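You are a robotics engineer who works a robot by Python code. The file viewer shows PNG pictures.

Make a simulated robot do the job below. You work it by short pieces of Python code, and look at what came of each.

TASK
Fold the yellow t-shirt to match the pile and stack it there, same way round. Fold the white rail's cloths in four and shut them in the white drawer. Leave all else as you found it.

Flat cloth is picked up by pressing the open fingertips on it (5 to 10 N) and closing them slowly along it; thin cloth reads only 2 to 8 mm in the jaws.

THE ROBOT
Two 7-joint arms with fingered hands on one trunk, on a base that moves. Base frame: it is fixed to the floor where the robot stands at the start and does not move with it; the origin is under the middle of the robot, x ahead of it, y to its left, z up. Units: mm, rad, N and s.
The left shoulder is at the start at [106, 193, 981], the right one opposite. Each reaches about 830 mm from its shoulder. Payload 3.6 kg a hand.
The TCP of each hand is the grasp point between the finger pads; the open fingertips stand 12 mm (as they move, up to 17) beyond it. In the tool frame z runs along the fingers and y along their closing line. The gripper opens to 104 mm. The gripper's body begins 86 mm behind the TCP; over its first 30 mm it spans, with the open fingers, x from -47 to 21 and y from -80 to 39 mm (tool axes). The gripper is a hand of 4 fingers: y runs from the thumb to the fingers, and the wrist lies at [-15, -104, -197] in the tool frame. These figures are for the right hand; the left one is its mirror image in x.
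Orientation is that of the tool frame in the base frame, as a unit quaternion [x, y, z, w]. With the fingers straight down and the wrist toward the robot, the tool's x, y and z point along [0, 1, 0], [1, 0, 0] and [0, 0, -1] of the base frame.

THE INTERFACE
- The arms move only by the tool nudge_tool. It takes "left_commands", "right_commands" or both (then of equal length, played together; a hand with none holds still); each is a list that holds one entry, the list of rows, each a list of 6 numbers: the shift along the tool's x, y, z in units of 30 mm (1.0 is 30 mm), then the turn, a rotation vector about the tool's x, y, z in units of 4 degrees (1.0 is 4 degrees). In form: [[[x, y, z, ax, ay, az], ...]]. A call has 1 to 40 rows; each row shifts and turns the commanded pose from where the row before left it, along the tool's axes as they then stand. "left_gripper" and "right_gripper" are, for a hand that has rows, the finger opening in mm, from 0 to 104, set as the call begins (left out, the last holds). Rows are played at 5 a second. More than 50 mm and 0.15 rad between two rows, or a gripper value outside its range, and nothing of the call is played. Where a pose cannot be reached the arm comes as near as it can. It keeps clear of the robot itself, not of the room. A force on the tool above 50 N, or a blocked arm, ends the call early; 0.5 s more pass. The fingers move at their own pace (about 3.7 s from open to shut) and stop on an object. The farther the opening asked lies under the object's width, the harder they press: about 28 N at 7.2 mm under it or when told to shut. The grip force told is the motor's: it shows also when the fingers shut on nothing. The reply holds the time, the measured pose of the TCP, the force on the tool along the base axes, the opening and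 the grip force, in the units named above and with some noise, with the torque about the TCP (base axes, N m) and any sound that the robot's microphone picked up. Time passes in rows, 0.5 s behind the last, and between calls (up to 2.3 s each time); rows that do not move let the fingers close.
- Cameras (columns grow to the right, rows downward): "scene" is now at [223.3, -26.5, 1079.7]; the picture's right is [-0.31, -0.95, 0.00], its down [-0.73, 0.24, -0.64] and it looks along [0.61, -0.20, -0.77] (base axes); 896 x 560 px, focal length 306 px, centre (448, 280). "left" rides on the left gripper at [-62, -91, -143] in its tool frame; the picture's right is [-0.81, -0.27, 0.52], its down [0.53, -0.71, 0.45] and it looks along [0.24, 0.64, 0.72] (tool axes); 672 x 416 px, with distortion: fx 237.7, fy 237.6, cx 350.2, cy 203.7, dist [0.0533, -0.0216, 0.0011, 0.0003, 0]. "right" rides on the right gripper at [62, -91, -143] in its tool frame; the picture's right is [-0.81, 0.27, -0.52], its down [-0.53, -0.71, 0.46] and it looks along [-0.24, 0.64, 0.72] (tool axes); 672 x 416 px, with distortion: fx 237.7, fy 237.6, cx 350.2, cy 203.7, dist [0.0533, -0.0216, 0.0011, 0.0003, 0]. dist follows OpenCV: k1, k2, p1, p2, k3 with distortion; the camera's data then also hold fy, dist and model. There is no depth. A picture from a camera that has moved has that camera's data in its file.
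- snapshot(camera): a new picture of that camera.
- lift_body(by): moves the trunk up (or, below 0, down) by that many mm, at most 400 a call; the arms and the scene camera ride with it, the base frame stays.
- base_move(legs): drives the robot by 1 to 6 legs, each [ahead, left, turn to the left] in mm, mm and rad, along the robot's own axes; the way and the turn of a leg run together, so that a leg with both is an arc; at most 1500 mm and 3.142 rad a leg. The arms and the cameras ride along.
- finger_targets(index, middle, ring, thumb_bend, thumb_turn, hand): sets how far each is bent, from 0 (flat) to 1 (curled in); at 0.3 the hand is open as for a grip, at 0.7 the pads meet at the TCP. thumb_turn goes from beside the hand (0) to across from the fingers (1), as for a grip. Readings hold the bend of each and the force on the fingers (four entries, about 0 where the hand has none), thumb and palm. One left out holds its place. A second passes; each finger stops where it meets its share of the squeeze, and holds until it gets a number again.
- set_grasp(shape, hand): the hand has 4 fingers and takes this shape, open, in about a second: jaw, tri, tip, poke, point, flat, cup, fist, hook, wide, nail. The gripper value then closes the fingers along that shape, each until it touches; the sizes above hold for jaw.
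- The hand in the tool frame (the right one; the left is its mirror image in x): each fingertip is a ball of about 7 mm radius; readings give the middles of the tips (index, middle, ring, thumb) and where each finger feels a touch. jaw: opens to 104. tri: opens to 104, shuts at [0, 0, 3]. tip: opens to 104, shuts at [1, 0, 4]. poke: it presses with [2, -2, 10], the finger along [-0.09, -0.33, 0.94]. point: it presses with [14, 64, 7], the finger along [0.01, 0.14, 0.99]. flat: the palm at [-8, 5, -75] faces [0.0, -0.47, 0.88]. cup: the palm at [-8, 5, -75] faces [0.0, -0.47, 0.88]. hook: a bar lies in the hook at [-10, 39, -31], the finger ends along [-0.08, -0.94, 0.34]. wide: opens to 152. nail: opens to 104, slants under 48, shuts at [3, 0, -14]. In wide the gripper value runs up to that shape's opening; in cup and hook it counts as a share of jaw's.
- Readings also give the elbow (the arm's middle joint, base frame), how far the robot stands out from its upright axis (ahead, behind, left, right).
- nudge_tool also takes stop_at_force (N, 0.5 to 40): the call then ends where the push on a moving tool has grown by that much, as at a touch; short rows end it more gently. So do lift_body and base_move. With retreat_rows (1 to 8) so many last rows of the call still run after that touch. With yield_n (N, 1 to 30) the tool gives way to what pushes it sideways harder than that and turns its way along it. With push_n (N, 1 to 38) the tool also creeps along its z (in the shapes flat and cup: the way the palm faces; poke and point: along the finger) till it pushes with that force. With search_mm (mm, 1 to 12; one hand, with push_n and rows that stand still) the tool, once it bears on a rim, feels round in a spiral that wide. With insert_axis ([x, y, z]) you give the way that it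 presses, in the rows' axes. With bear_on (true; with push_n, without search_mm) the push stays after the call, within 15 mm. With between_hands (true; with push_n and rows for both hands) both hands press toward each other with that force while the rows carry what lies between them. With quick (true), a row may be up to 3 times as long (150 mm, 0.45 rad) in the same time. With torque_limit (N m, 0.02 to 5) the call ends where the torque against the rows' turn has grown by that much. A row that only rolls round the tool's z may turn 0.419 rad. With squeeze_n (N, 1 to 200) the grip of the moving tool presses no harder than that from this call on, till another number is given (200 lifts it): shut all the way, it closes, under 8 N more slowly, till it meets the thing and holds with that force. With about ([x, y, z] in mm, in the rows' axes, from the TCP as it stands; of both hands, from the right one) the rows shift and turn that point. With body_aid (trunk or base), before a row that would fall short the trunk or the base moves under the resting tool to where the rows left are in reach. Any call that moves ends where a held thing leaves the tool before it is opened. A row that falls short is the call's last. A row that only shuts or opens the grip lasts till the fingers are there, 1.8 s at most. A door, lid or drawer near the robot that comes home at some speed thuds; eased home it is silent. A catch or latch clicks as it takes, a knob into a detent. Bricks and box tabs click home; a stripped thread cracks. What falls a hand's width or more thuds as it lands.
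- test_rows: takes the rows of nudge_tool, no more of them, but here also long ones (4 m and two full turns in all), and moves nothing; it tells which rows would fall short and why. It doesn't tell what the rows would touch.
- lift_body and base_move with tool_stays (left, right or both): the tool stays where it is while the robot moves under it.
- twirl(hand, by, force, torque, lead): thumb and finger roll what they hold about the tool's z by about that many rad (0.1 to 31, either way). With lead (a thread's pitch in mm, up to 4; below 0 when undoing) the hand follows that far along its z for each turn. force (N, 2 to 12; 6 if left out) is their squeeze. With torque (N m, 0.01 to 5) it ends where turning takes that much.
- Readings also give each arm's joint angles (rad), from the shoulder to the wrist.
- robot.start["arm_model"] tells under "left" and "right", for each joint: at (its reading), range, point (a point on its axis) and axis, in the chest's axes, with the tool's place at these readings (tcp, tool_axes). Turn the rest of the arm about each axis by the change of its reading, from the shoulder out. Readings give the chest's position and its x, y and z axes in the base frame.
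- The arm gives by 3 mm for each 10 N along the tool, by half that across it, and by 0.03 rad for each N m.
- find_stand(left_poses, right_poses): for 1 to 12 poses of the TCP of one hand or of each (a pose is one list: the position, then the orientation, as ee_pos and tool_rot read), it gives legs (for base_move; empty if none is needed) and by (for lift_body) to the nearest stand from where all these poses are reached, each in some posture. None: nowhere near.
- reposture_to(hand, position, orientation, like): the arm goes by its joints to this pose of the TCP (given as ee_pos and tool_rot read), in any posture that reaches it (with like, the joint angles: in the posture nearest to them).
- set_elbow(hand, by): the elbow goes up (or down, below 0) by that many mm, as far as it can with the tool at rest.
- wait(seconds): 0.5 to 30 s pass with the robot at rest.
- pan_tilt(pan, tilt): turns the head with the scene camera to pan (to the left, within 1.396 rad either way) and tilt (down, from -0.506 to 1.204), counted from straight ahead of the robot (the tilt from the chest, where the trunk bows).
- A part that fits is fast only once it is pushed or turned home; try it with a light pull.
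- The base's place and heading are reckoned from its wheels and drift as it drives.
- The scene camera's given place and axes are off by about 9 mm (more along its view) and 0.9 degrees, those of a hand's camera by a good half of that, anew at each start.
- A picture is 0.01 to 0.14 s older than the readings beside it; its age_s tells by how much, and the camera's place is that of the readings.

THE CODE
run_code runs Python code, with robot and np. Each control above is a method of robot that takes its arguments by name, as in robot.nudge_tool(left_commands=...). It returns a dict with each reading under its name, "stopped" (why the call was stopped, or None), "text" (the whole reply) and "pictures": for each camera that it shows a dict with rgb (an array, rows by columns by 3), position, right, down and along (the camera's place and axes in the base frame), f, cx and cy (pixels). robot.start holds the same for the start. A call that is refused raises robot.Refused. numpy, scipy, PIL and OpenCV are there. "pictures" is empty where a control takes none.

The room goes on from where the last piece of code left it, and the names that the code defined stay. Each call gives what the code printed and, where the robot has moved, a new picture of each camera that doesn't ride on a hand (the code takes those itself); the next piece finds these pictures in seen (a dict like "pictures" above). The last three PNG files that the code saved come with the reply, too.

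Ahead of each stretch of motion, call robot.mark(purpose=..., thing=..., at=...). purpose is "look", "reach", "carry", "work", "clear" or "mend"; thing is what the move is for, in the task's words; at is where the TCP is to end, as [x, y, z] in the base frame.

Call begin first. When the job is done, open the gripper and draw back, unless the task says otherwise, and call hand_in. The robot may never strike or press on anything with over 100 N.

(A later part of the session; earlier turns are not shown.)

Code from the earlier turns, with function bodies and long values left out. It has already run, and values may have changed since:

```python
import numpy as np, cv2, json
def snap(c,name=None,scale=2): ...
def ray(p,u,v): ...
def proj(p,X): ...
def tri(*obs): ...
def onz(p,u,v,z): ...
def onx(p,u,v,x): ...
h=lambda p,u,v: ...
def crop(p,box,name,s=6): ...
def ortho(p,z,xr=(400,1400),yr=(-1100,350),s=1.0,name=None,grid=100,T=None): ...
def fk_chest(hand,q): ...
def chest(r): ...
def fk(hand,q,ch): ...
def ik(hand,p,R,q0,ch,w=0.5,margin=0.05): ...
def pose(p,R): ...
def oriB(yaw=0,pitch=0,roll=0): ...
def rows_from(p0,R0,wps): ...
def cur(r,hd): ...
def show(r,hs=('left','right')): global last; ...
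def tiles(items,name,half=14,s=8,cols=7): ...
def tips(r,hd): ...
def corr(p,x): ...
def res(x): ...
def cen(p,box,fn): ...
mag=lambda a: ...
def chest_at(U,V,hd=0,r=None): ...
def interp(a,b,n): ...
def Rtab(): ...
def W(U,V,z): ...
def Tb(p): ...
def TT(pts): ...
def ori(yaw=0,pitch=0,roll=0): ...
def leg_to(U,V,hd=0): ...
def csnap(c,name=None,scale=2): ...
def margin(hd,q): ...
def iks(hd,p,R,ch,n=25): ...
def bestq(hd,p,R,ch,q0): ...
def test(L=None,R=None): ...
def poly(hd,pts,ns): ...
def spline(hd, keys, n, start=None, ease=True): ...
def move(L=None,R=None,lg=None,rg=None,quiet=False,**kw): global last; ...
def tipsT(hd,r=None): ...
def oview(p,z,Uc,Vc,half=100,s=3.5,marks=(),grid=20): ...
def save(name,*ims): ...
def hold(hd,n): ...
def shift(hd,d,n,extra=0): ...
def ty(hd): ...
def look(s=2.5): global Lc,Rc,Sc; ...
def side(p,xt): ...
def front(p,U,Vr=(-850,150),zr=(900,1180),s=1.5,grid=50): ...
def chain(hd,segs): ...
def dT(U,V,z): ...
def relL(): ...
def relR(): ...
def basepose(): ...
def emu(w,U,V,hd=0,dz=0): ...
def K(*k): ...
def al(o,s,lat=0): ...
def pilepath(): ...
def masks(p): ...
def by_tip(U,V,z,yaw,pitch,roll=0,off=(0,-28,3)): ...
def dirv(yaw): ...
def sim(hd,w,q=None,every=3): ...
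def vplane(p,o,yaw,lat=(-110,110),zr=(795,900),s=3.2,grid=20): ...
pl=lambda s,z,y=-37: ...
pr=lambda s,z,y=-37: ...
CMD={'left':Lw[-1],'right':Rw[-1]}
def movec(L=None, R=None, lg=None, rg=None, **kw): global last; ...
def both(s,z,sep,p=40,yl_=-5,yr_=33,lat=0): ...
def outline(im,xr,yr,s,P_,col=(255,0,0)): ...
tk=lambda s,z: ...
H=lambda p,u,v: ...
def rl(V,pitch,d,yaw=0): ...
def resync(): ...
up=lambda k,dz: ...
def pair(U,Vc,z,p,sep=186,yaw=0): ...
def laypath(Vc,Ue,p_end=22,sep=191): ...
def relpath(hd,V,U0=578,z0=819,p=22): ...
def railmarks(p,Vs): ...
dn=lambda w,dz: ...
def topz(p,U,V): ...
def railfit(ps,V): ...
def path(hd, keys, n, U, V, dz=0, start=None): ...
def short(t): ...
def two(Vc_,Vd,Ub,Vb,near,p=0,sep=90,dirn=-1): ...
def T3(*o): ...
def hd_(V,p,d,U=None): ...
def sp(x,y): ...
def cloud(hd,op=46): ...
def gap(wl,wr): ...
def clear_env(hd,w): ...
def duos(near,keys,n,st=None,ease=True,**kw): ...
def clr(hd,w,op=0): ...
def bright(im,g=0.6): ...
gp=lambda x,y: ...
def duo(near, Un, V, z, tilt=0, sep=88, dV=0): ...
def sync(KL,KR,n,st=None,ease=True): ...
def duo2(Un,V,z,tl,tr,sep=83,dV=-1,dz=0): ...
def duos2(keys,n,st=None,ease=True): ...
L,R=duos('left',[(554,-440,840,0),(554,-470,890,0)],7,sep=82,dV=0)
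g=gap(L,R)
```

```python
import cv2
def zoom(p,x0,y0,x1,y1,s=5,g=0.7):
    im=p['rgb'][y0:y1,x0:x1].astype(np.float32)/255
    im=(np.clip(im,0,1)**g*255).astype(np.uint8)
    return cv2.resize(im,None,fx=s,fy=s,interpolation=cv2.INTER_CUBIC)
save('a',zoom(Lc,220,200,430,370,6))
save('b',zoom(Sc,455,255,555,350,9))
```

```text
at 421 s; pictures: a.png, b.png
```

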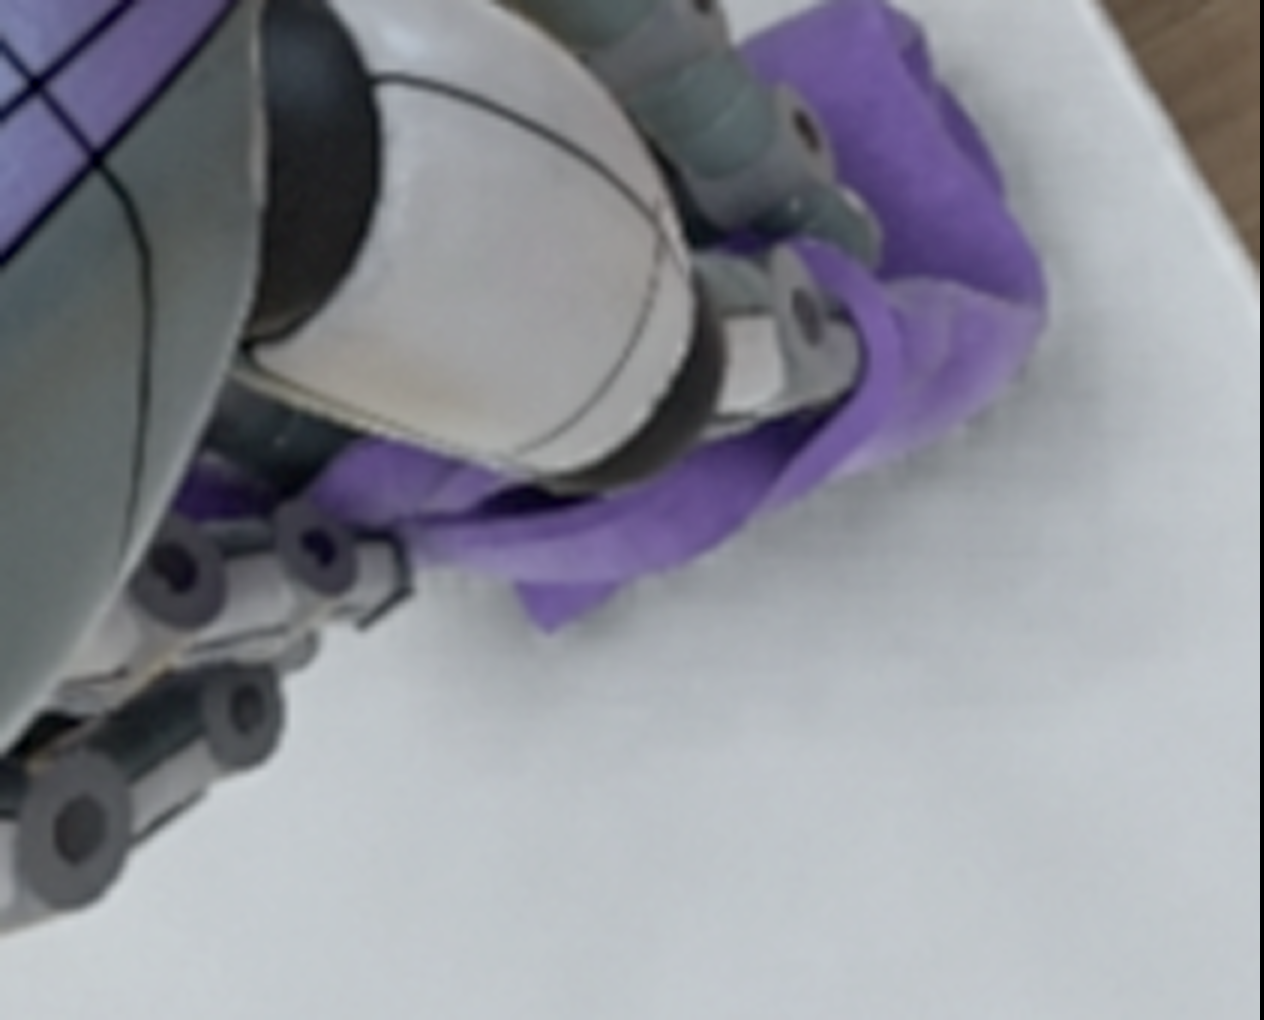

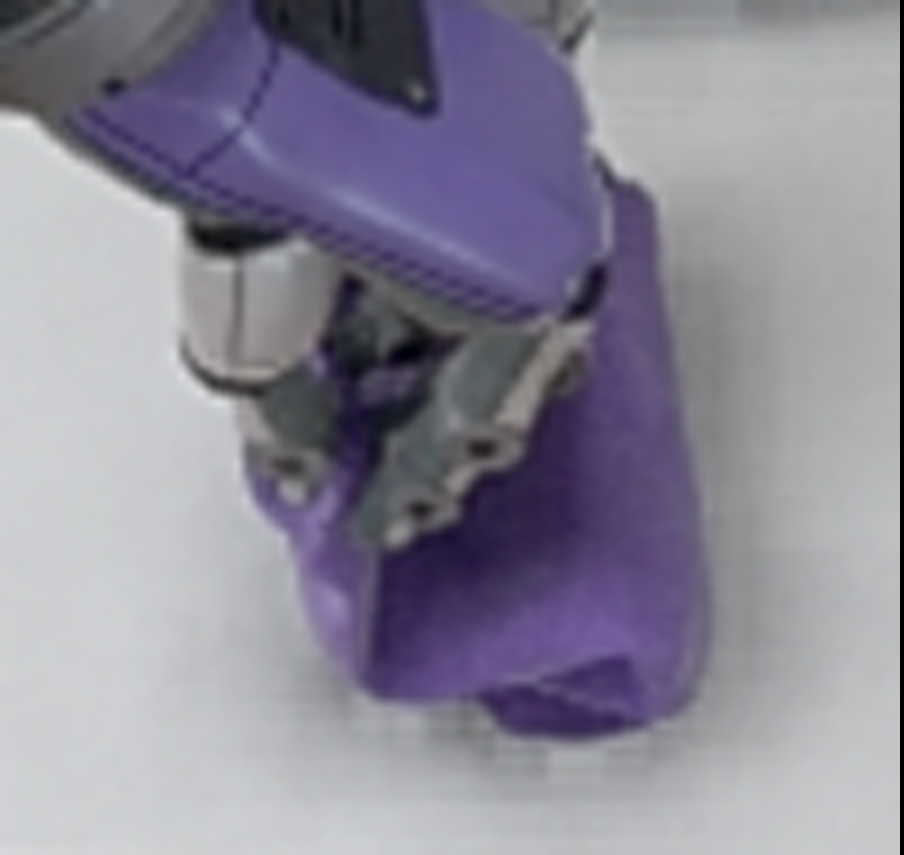

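```python
L,R=duos('left',[(554,-505,960,0),(548,-520,1045,0)],9,sep=82,dV=0)
g=gap(L,R);print(g)
if min(g)>=5:
    r=movec(L,R)
    look()
    save('b',zoom(Sc,440,180,620,360,5))
```

```text
[6, 6, 6, 6, 6, 6, 6, 6, 6]
stopped: None t 423.3
  left [ 548.7 -520.1 1040.8] err [ 0.7 -0.1 -4.2] F [0.9, -0.1, 0.0] open 0.0 grip 27.7 q [ 2.26  0.17 -2.02  1.54 -0.85  0.62  2.58]
  right [ 630.1 -520.9 1042. ] err [ 0.1 -0.9 -3. ] F [-1.2, 0.2, -1.0] open 0.0 grip 27.9 q [ 1.63  0.69 -1.06  1.38 -1.34  1.45  2.19]
at 424 s; pictures: scene, h.png, b.png
```

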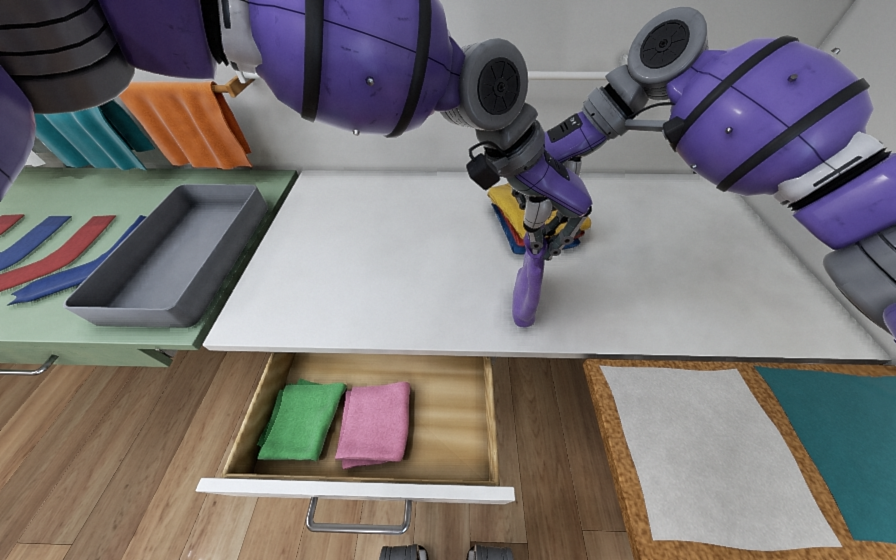

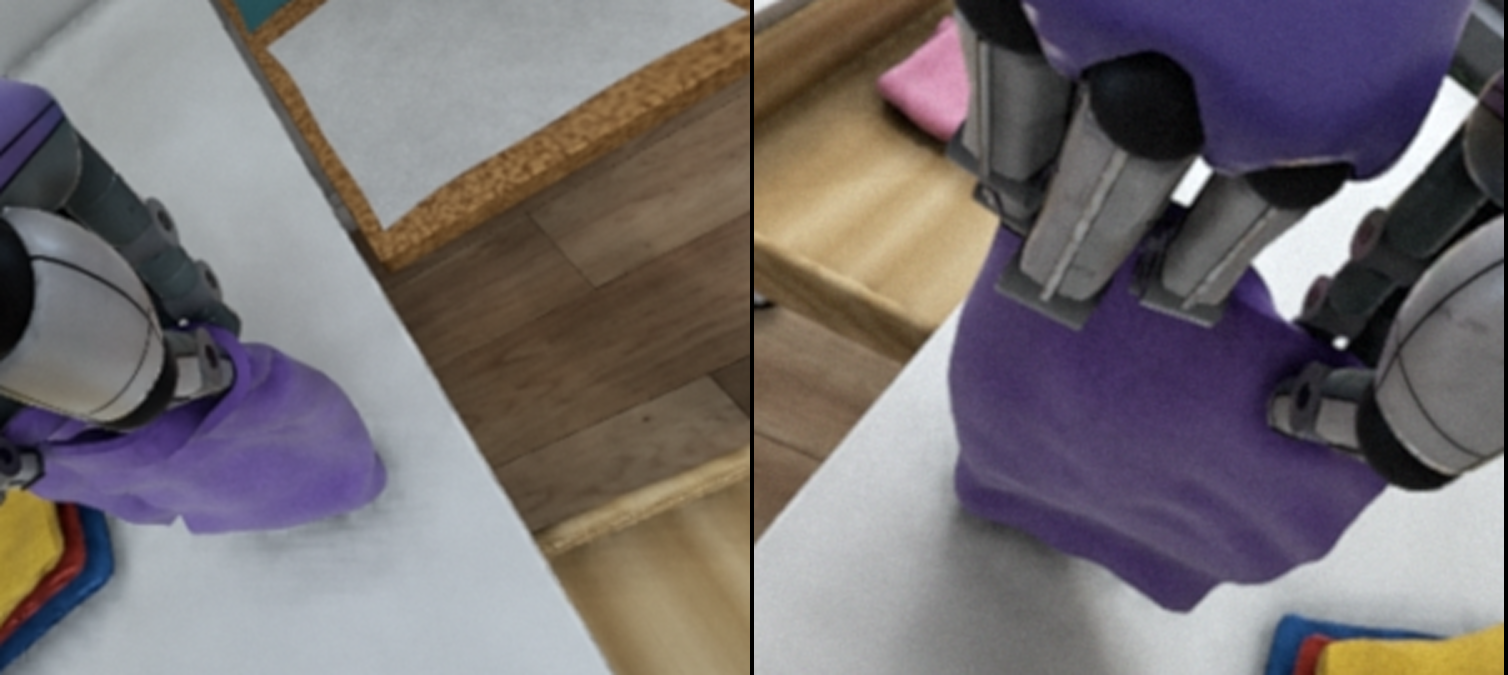

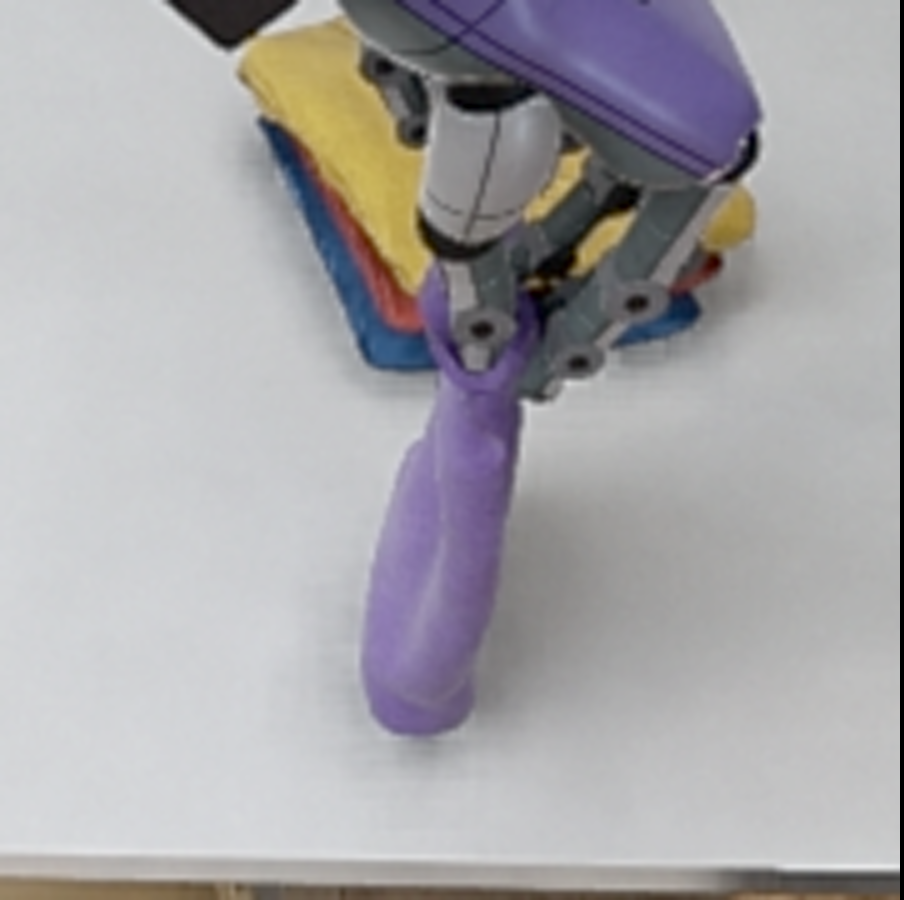

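```python
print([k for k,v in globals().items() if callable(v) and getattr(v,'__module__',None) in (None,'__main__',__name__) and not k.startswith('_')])
print(Lc.keys())
def prj(p,P):
    P=np.asarray(P,float)
    Rm=np.array([p['right'],p['down'],p['along']],float)
    c=(P-np.array(p['position'],float))@Rm.T
    x=c[...,0]/c[...,2];y=c[...,1]/c[...,2]
    if 'dist' in p and p['dist'] is not None:
        k1,k2,p1,p2,k3=p['dist'];r2=x*x+y*y
        f=1+k1*r2+k2*r2*r2
        x,y=x*f+2*p1*x*y+p2*(r2+2*x*x),y*f+p1*(r2+2*y*y)+2*p2*x*y
        bad=r2>4
    else: bad=np.zeros_like(x,bool)
    u=p['f']*x+p['cx'];v=p.get('fy',p['f'])*y+p['cy']
    u=np.where((c[...,2]<=0)|bad,-1,u)
    return u,v
W0=W(0,0,0);eU=W(1,0,0)-W0;eV=W(0,1,0)-W0
def side(p,V,ur,zr,s=3,grid=20):
    us=np.arange(ur[0],ur[1],1/s);zs=np.arange(zr[1],zr[0],-1/s)
    UU,ZZ=np.meshgrid(us,zs)
    P=W0+UU[...,None]*eU+V*eV+ZZ[...,None]*np.array([0,0,1.])
    u,v=prj(p,P)
    im=cv2.remap(p['rgb'],u.astype(np.float32),v.astype(np.float32),cv2.INTER_CUBIC)
    im=((im/255.)**0.75*255).astype(np.uint8).copy()
    for U in range(int(np.ceil(ur[0]/grid))*grid,ur[1],grid):
        x=int((U-ur[0])*s);cv2.line(im,(x,0),(x,im.shape[0]),(70,70,70),1);cv2.putText(im,str(U),(x+2,12),0,0.4,(255,0,0),1)
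    for z in range(int(np.ceil(zr[0]/grid))*grid,zr[1],grid):
        y=int((zr[1]-z)*s);cv2.line(im,(0,y),(im.shape[1],y),(70,70,70),1);cv2.putText(im,str(z),(2,y-2),0,0.4,(255,0,0),1)
    return im
print(Tb(np.array(Lc['position'])),Tb(np.array(Rc['position'])))
save('a',side(Lc,-517,(480,720),(780,1070)),side(Rc,-527,(480,720),(780,1070)))
```

```text
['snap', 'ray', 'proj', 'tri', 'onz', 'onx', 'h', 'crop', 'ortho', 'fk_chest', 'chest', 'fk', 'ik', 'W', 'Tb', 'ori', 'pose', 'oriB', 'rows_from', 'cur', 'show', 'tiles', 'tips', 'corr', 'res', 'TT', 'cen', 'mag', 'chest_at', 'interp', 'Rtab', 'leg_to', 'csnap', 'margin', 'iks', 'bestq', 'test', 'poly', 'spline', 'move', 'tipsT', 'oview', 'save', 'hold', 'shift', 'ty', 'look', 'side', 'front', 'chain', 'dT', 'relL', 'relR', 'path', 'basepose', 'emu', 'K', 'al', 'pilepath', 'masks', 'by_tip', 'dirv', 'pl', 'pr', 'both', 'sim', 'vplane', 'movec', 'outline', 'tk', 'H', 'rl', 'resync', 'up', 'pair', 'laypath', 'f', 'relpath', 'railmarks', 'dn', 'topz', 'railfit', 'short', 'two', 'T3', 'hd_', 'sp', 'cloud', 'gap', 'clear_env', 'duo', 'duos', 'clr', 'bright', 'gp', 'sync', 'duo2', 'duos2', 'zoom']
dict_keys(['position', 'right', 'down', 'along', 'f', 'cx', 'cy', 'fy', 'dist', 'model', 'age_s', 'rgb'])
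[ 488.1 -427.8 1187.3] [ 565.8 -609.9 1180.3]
at 424 s; pictures: a.png
```

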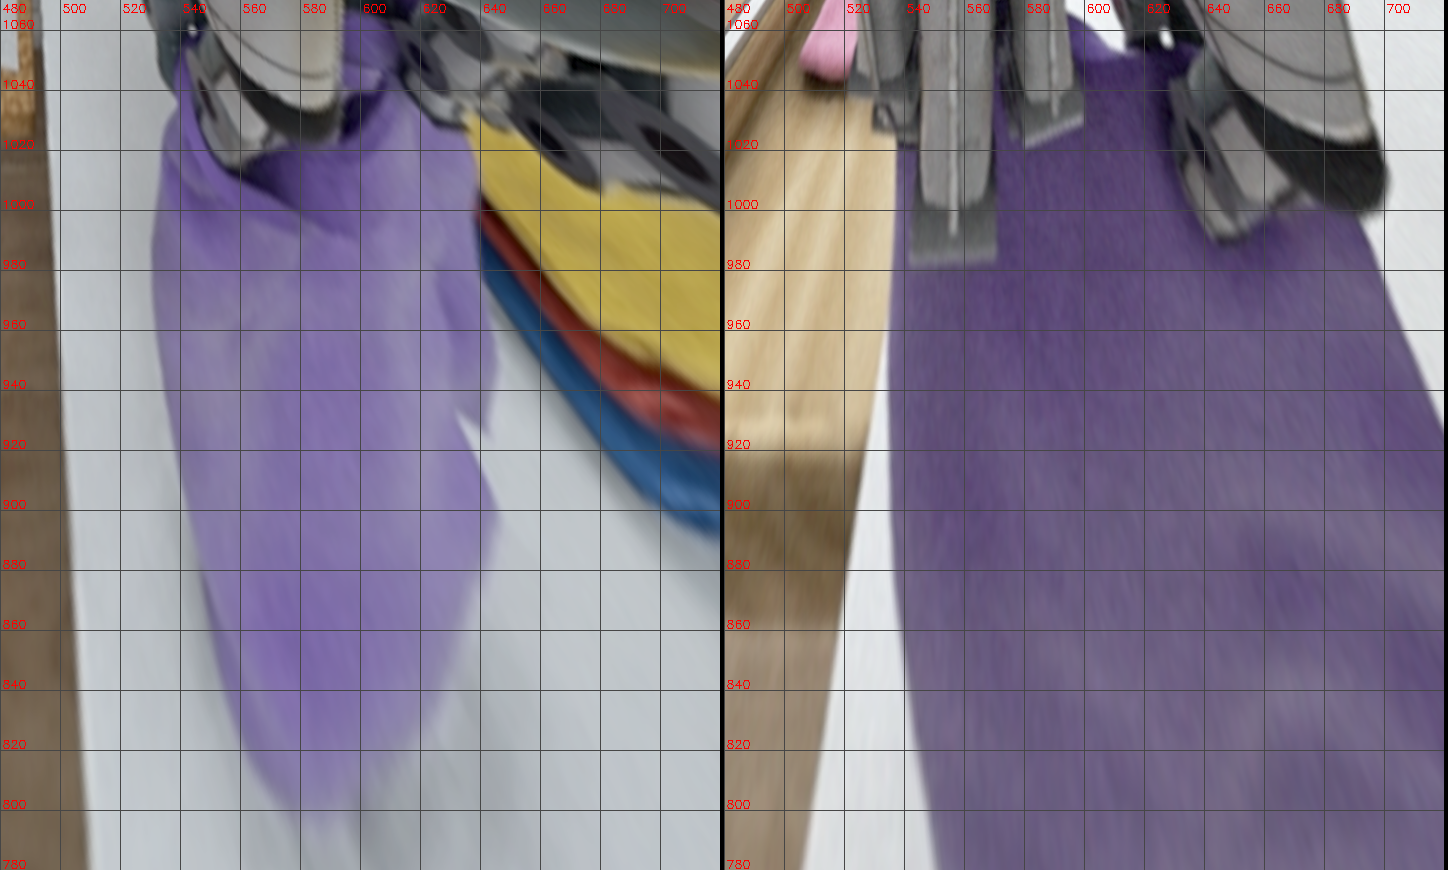

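```python
def zg(p,x0,y0,x1,y1,s=4,g=0.7,step=20):
    im=zoom(p,x0,y0,x1,y1,s,g).copy()
    for x in range((x0//step+1)*step,x1,step):
        X=int((x-x0+.5)*s);cv2.line(im,(X,0),(X,8),(255,0,0),1);cv2.putText(im,str(x),(X-10,20),0,0.4,(255,0,0),1)
    for y in range((y0//step+1)*step,y1,step):
        Y=int((y-y0+.5)*s);cv2.line(im,(0,Y),(8,Y),(255,0,0),1);cv2.putText(im,str(y),(10,Y+4),0,0.4,(255,0,0),1)
    return im
save('a',zg(Lc,250,220,450,400,4),zg(Rc,200,220,420,400,4))
```

```text
at 424 s; pictures: a.png
```

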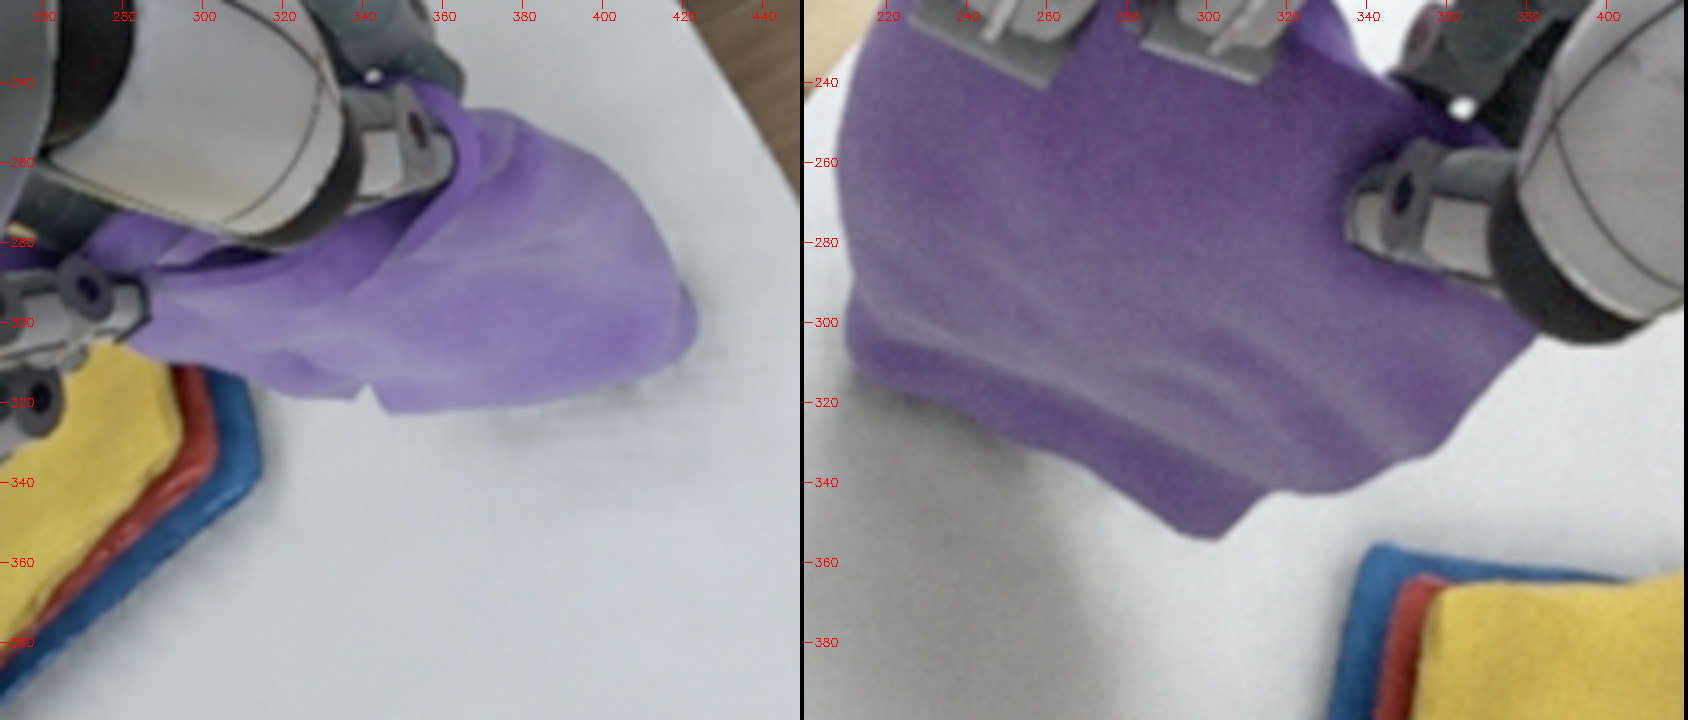

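```python
print('near bottom',T3((Lc,423,302),(Rc,211,308),(Sc,524,326)))
print('near bottom L,S',T3((Lc,423,302),(Sc,524,326)))
print('near bottom R,S',T3((Rc,212,310),(Sc,524,326)))
print('far bottom',T3((Lc,346,322),(Rc,301,354)))
print('far bottom2',T3((Lc,338,319),(Rc,301,354)))
# rays of the right camera on several V planes
def onV(p,u,v,V):
    o=Tb(np.array(p['position']));d=ray(p,u,v)
    if isinstance(d,tuple): d=d[1]
    d=Tb(np.array(p['position'])+d)-o
    return np.round(o+d*(V-o[1])/d[1],0)
for V in (-520,-535,-550):
    print(V,[onV(Rc,u,v,V).tolist() for u,v in ((301,354),(335,343),(357,333),(382,304),(212,310))])
```

```text
near bottom (array([ 573.1, -544.6,  771.6]), [13.6, 8.0, 9.0])
near bottom L,S (array([ 566.5, -535. ,  795.2]), [10.0, 10.0])
near bottom R,S (array([ 573.5, -552. ,  780. ]), [3.1, 3.1])
far bottom (array([ 717.2, -558.9,  771. ]), [0.1, 0.1])
far bottom2 (array([ 709.7, -561. ,  801.7]), [4.0, 4.0])
-520 [[835.0, -520.0, 371.0], [746.0, -520.0, 776.0], [716.0, -520.0, 941.0], [678.0, -520.0, 1023.0], [566.0, -520.0, 731.0]]
-535 [[790.0, -535.0, 506.0], [716.0, -535.0, 843.0], [691.0, -535.0, 981.0], [659.0, -535.0, 1049.0], [566.0, -535.0, 806.0]]
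-550 [[745.0, -550.0, 641.0], [686.0, -550.0, 911.0], [666.0, -550.0, 1021.0], [641.0, -550.0, 1075.0], [566.0, -550.0, 881.0]]
at 424 s; pictures: none, as the robot has not moved
```

```python
a,b=duo2(400,-400,1000,0,0,82,0,10)
print(Tb(a[0]),Tb(b[0]))
print([np.round(Tb(CMD[h_][0]),1) for h_ in ('left','right')] if isinstance(CMD,dict) else CMD)
for keys in ([(520,-510,1062,0,0,82,0,-6),(450,-460,1060,0,0,82,0,-10),(378,-385,1035,0,0,82,0,-10),(358,-350,985,0,0,82,0,-10)],):
    L,R=duos2(keys,16)
    print(gap(L,R)); print(test(L,R))
```

```text
Traceback (most recent call last):
  File "code161", line 2, in <module>
    print(Tb(a[0]),Tb(b[0]))
          ~~^^^^^^
  File "code13", line 5, in Tb
    def Tb(p): return (Rtab().T@np.array(p,float)+np.array([OFF[0],OFF[1],0])).round(1)
                       ~~~~~~~~^~~~~~~~~~~~~~~~~~
ValueError: matmul: Input operand 1 does not have enough dimensions (has 0, gufunc core with signature (n?,k),(k,m?)->(n?,m?) requires 1)
at 424 s; pictures: none, as the robot has not moved
```

```python
print(duo2(400,-400,1000,0,0,82,0,10))
print(CMD)
keys=[(520,-510,1062,0,0,82,0,-6),(450,-460,1060,0,0,82,0,-10),(378,-385,1035,0,0,82,0,-10),(358,-350,985,0,0,82,0,-10)]
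L,R=duos2(keys,16)
print(Tb(L[-1][0]),Tb(R[-1][0]))
print(gap(L,R)); print(test(L,R))
```

```text
((400, -400, 1000, -90, 0), (482, -400, 1010, 90, 0))
{'left': (array([ 626.30926469, -422.42242479, 1045.        ]), array([[ 0.9862856 ,  0.16504761,  0.        ],
       [ 0.16504761, -0.9862856 ,  0.        ],
       [ 0.        ,  0.        , -1.        ]])), 'right': (array([ 707.18468402, -408.88852111, 1045.        ]), array([[-0.9862856 , -0.16504761,  0.        ],
       [-0.16504761,  0.9862856 ,  0.        ],
       [-0.        ,  0.        , -1.        ]]))}
[ 358. -350.  985.] [ 440. -350.  975.]
[6, 7, 6, 6, 6, 6, 6, 7, 7, 6, 6, 6, 6, 6, 6, 6]
left hand would fall short: row 16 (row 16: joint 4 at its end (1 is at the shoulder); short by 12.0 mm and 0.0 rad; the last pose is in reach with the trunk moved by 50.0 mm; with body_aid the robot looks for a place from which the rows are in reach)
at 426 s; pictures: scene
```

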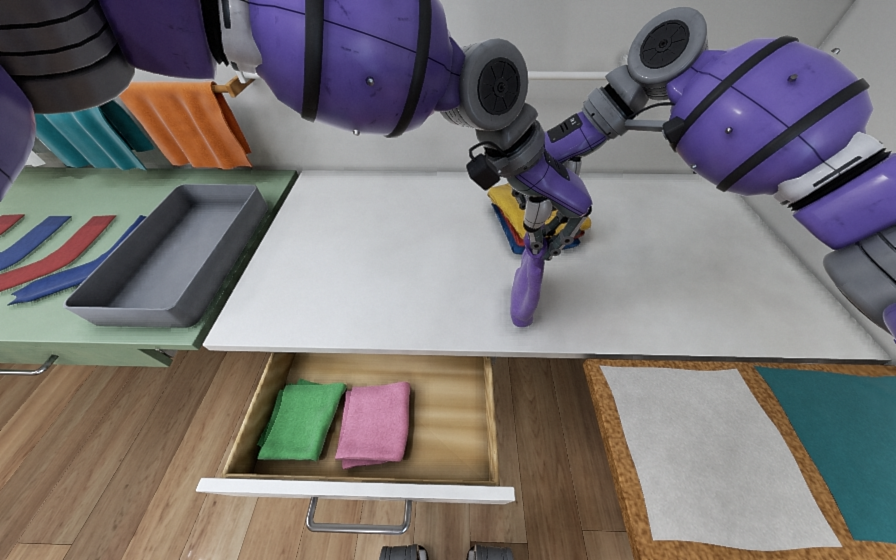

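```python
look()
save('a',zg(Lc,250,220,450,400,4),zg(Rc,200,220,420,400,4))
save('b',zg(Sc,480,220,580,340,7,step=10))
```

```text
at 426 s; pictures: h.png, a.png, b.png
```

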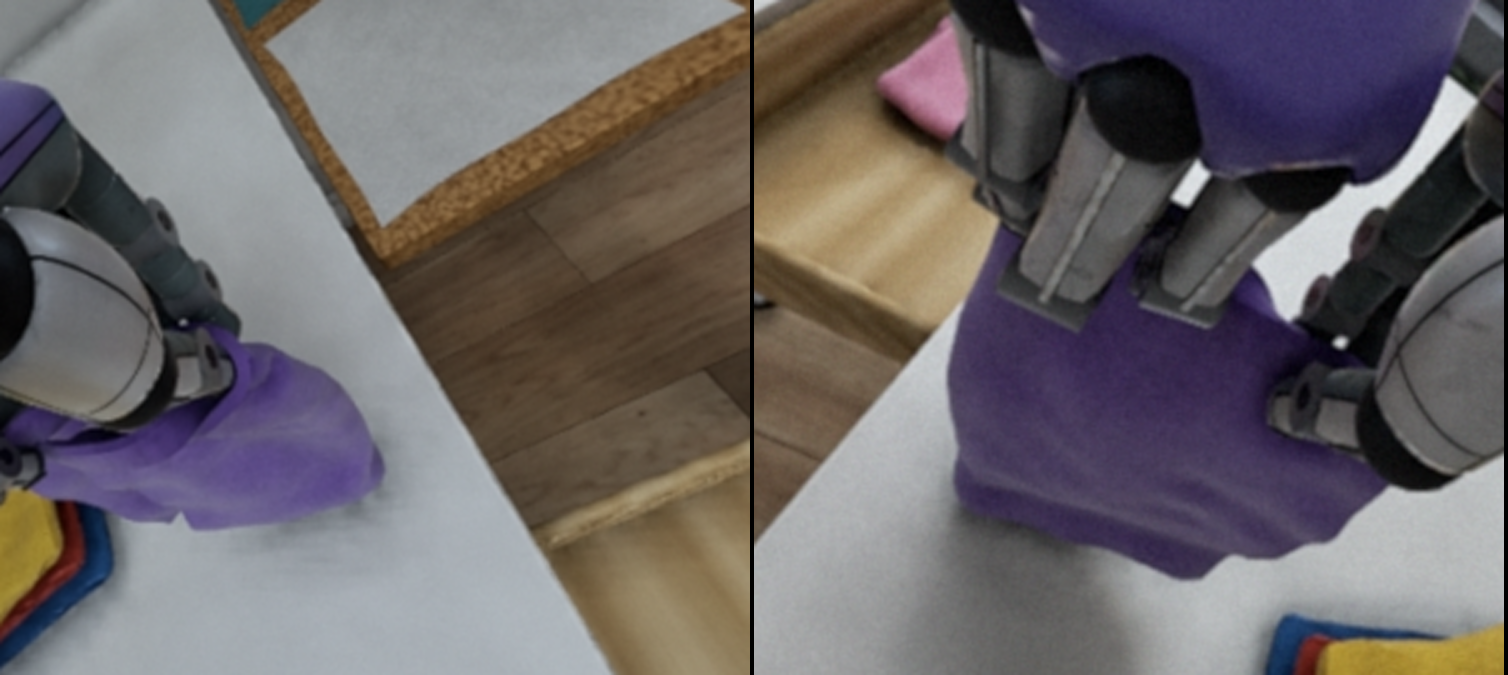

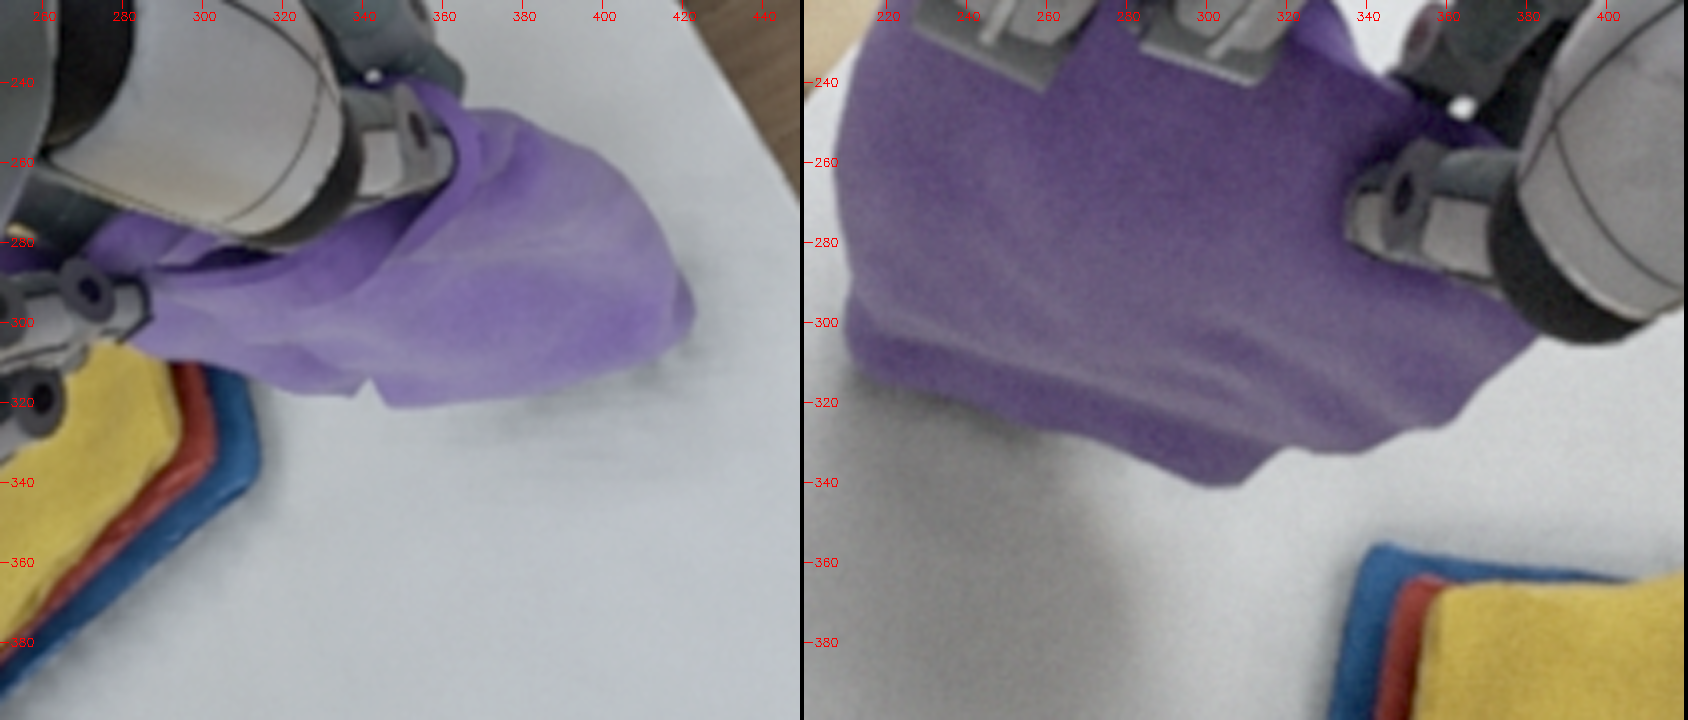

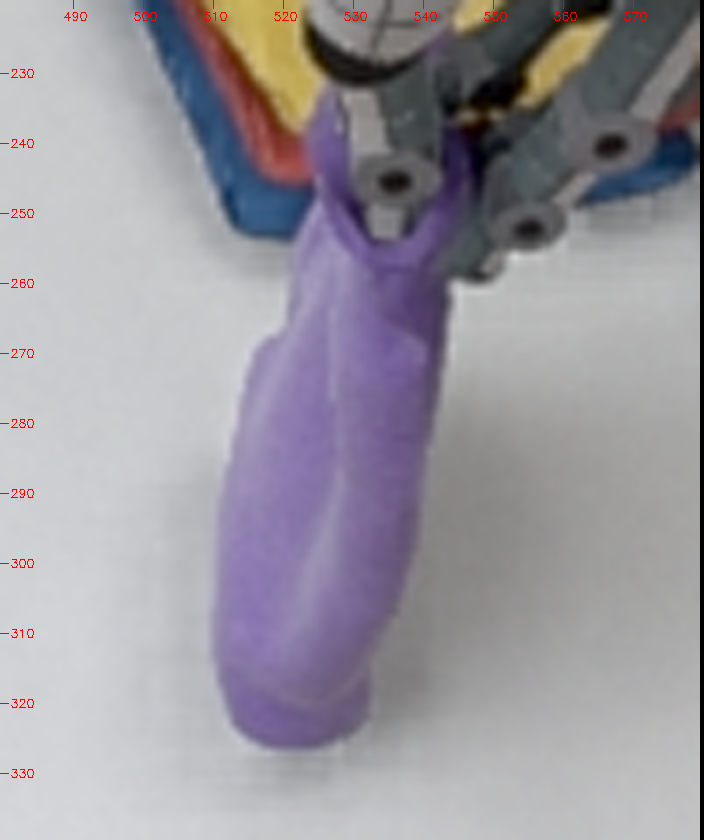

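```python
robot.mark(purpose="carry",thing="purple cloth",at=W(372,-380,1015).tolist())
keys=[(525,-512,1066,0,0,82,0,-4),(450,-460,1062,0,0,82,0,-6),(395,-405,1042,0,0,82,0,-6),(372,-380,1015,0,0,82,0,-6)]
L,R=duos2(keys,16)
g=gap(L,R);print(g)
if min(g)>=5:
    r=movec(L,R)
    look()
    save('b',zg(Sc,400,280,560,480,4))
```

```text
[6, 7, 7, 7, 7, 7, 7, 6, 6, 6, 6, 6, 6, 6, 6, 6]
stopped: None t 430.3
  left [ 372.6 -380.4 1012.1] err [ 0.6 -0.4 -2.9] F [1.1, -0.1, 0.0] open 0.0 grip 27.9 q [ 2.73  0.35 -2.56  2.46  0.01 -0.04  1.77]
  right [ 453.6 -380.7 1005.8] err [-0.4 -0.7 -3.2] F [-1.5, 0.1, -0.3] open 0.0 grip 28.0 q [ 1.49  0.68 -1.2   2.15 -1.69  1.19  2.93]
at 431 s; pictures: scene, h.png, b.png
```

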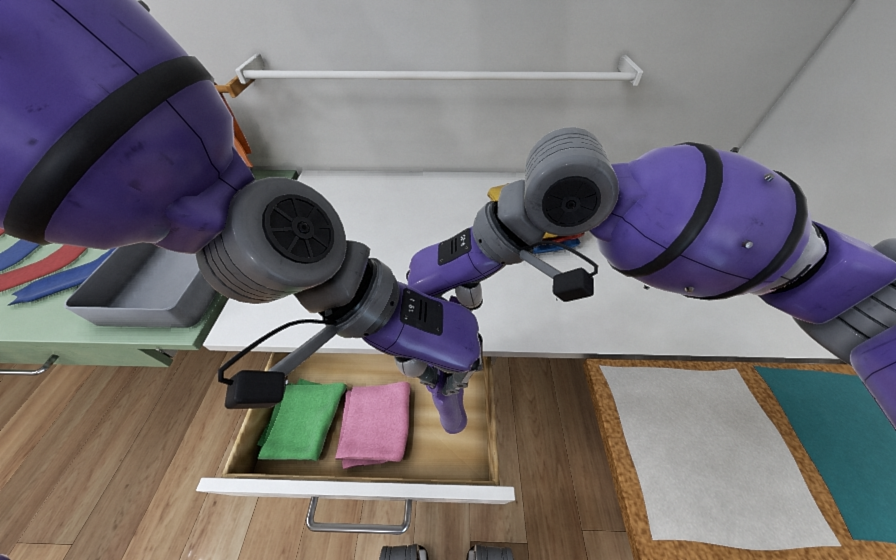

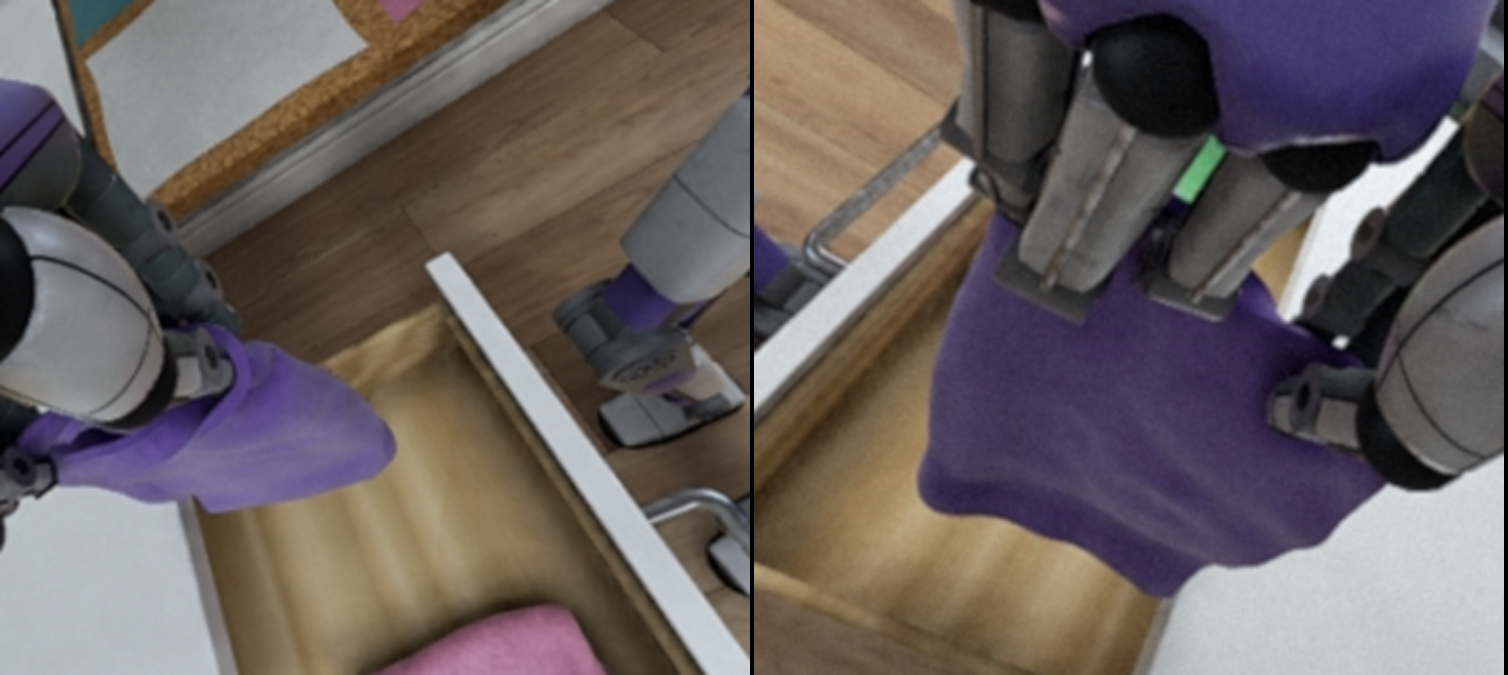

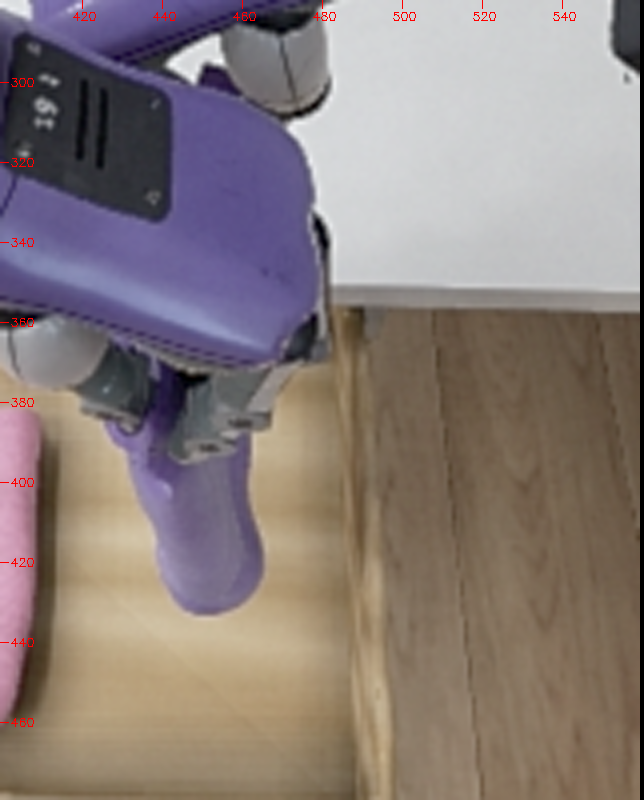

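```python
save('a',zg(Lc,250,220,450,400,4),zg(Rc,180,220,420,400,4))
def mask_p(p):
    im=p['rgb'].astype(int)
    return (im[...,2]>im[...,1]+25)&(im[...,0]>im[...,1]+5)
print('near bottom L,R',T3((Lc,428,291),(Rc,197,303)))
print('near bottom L,S',T3((Lc,428,291),(Sc,452,432)))
print('near bottom R,S',T3((Rc,197,303),(Sc,452,432)))
print('far bottom',T3((Lc,355,314),(Rc,295,348)))
```

```text
near bottom L,R (array([ 377.4, -408.3,  721.5]), [4.9, 4.9])
near bottom L,S (array([ 374.6, -395.5,  760.3]), [1.1, 1.1])
near bottom R,S (array([ 377.3, -402.9,  720.8]), [8.5, 8.5])
far bottom (array([ 517.7, -418.6,  751. ]), [4.8, 4.8])
at 431 s; pictures: a.png
```

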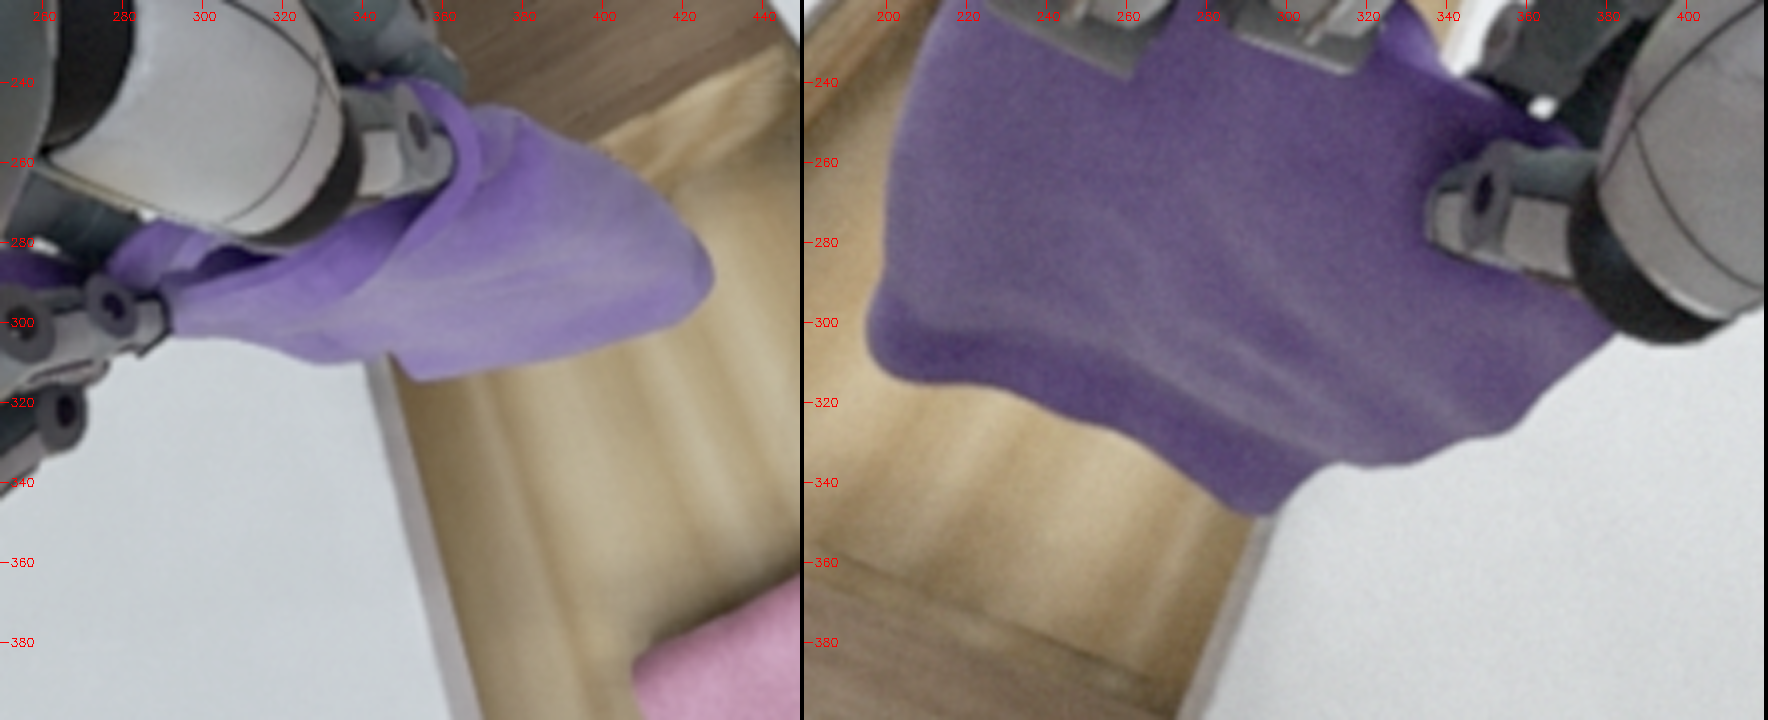

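```python
robot.mark(purpose="carry",thing="purple cloth",at=W(357,-320,940).tolist())
keys=[(364,-362,975,0,0,82,0,-8),(357,-320,940,0,0,82,0,-9)]
L,R=duos2(keys,8)
g=gap(L,R);print(g)
if min(g)>=5:
    r=movec(L,R)
    look()
    save('a',zg(Lc,250,220,470,400,4),zg(Rc,160,200,400,380,4))
    save('b',zg(Sc,360,320,520,500,4))
```

```text
[6, 6, 6, 6, 6, 6, 6, 6]
stopped: None t 433.2
  left [ 356.7 -319.2  937.9] err [-0.3  0.8 -2.1] F [2.8, -0.2, -0.7] open 0.0 grip 28.4 q [ 2.37  0.74 -2.56  2.48  0.91 -0.28  0.4 ]
  right [ 438.  -321.   927.3] err [-1.  -1.  -3.7] F [-3.6, 0.3, 0.6] open 0.0 grip 28.2 q [ 1.36  0.51 -1.34  2.05 -1.96  1.09  2.99]
at 434 s; pictures: scene, h.png, a.png, b.png
```

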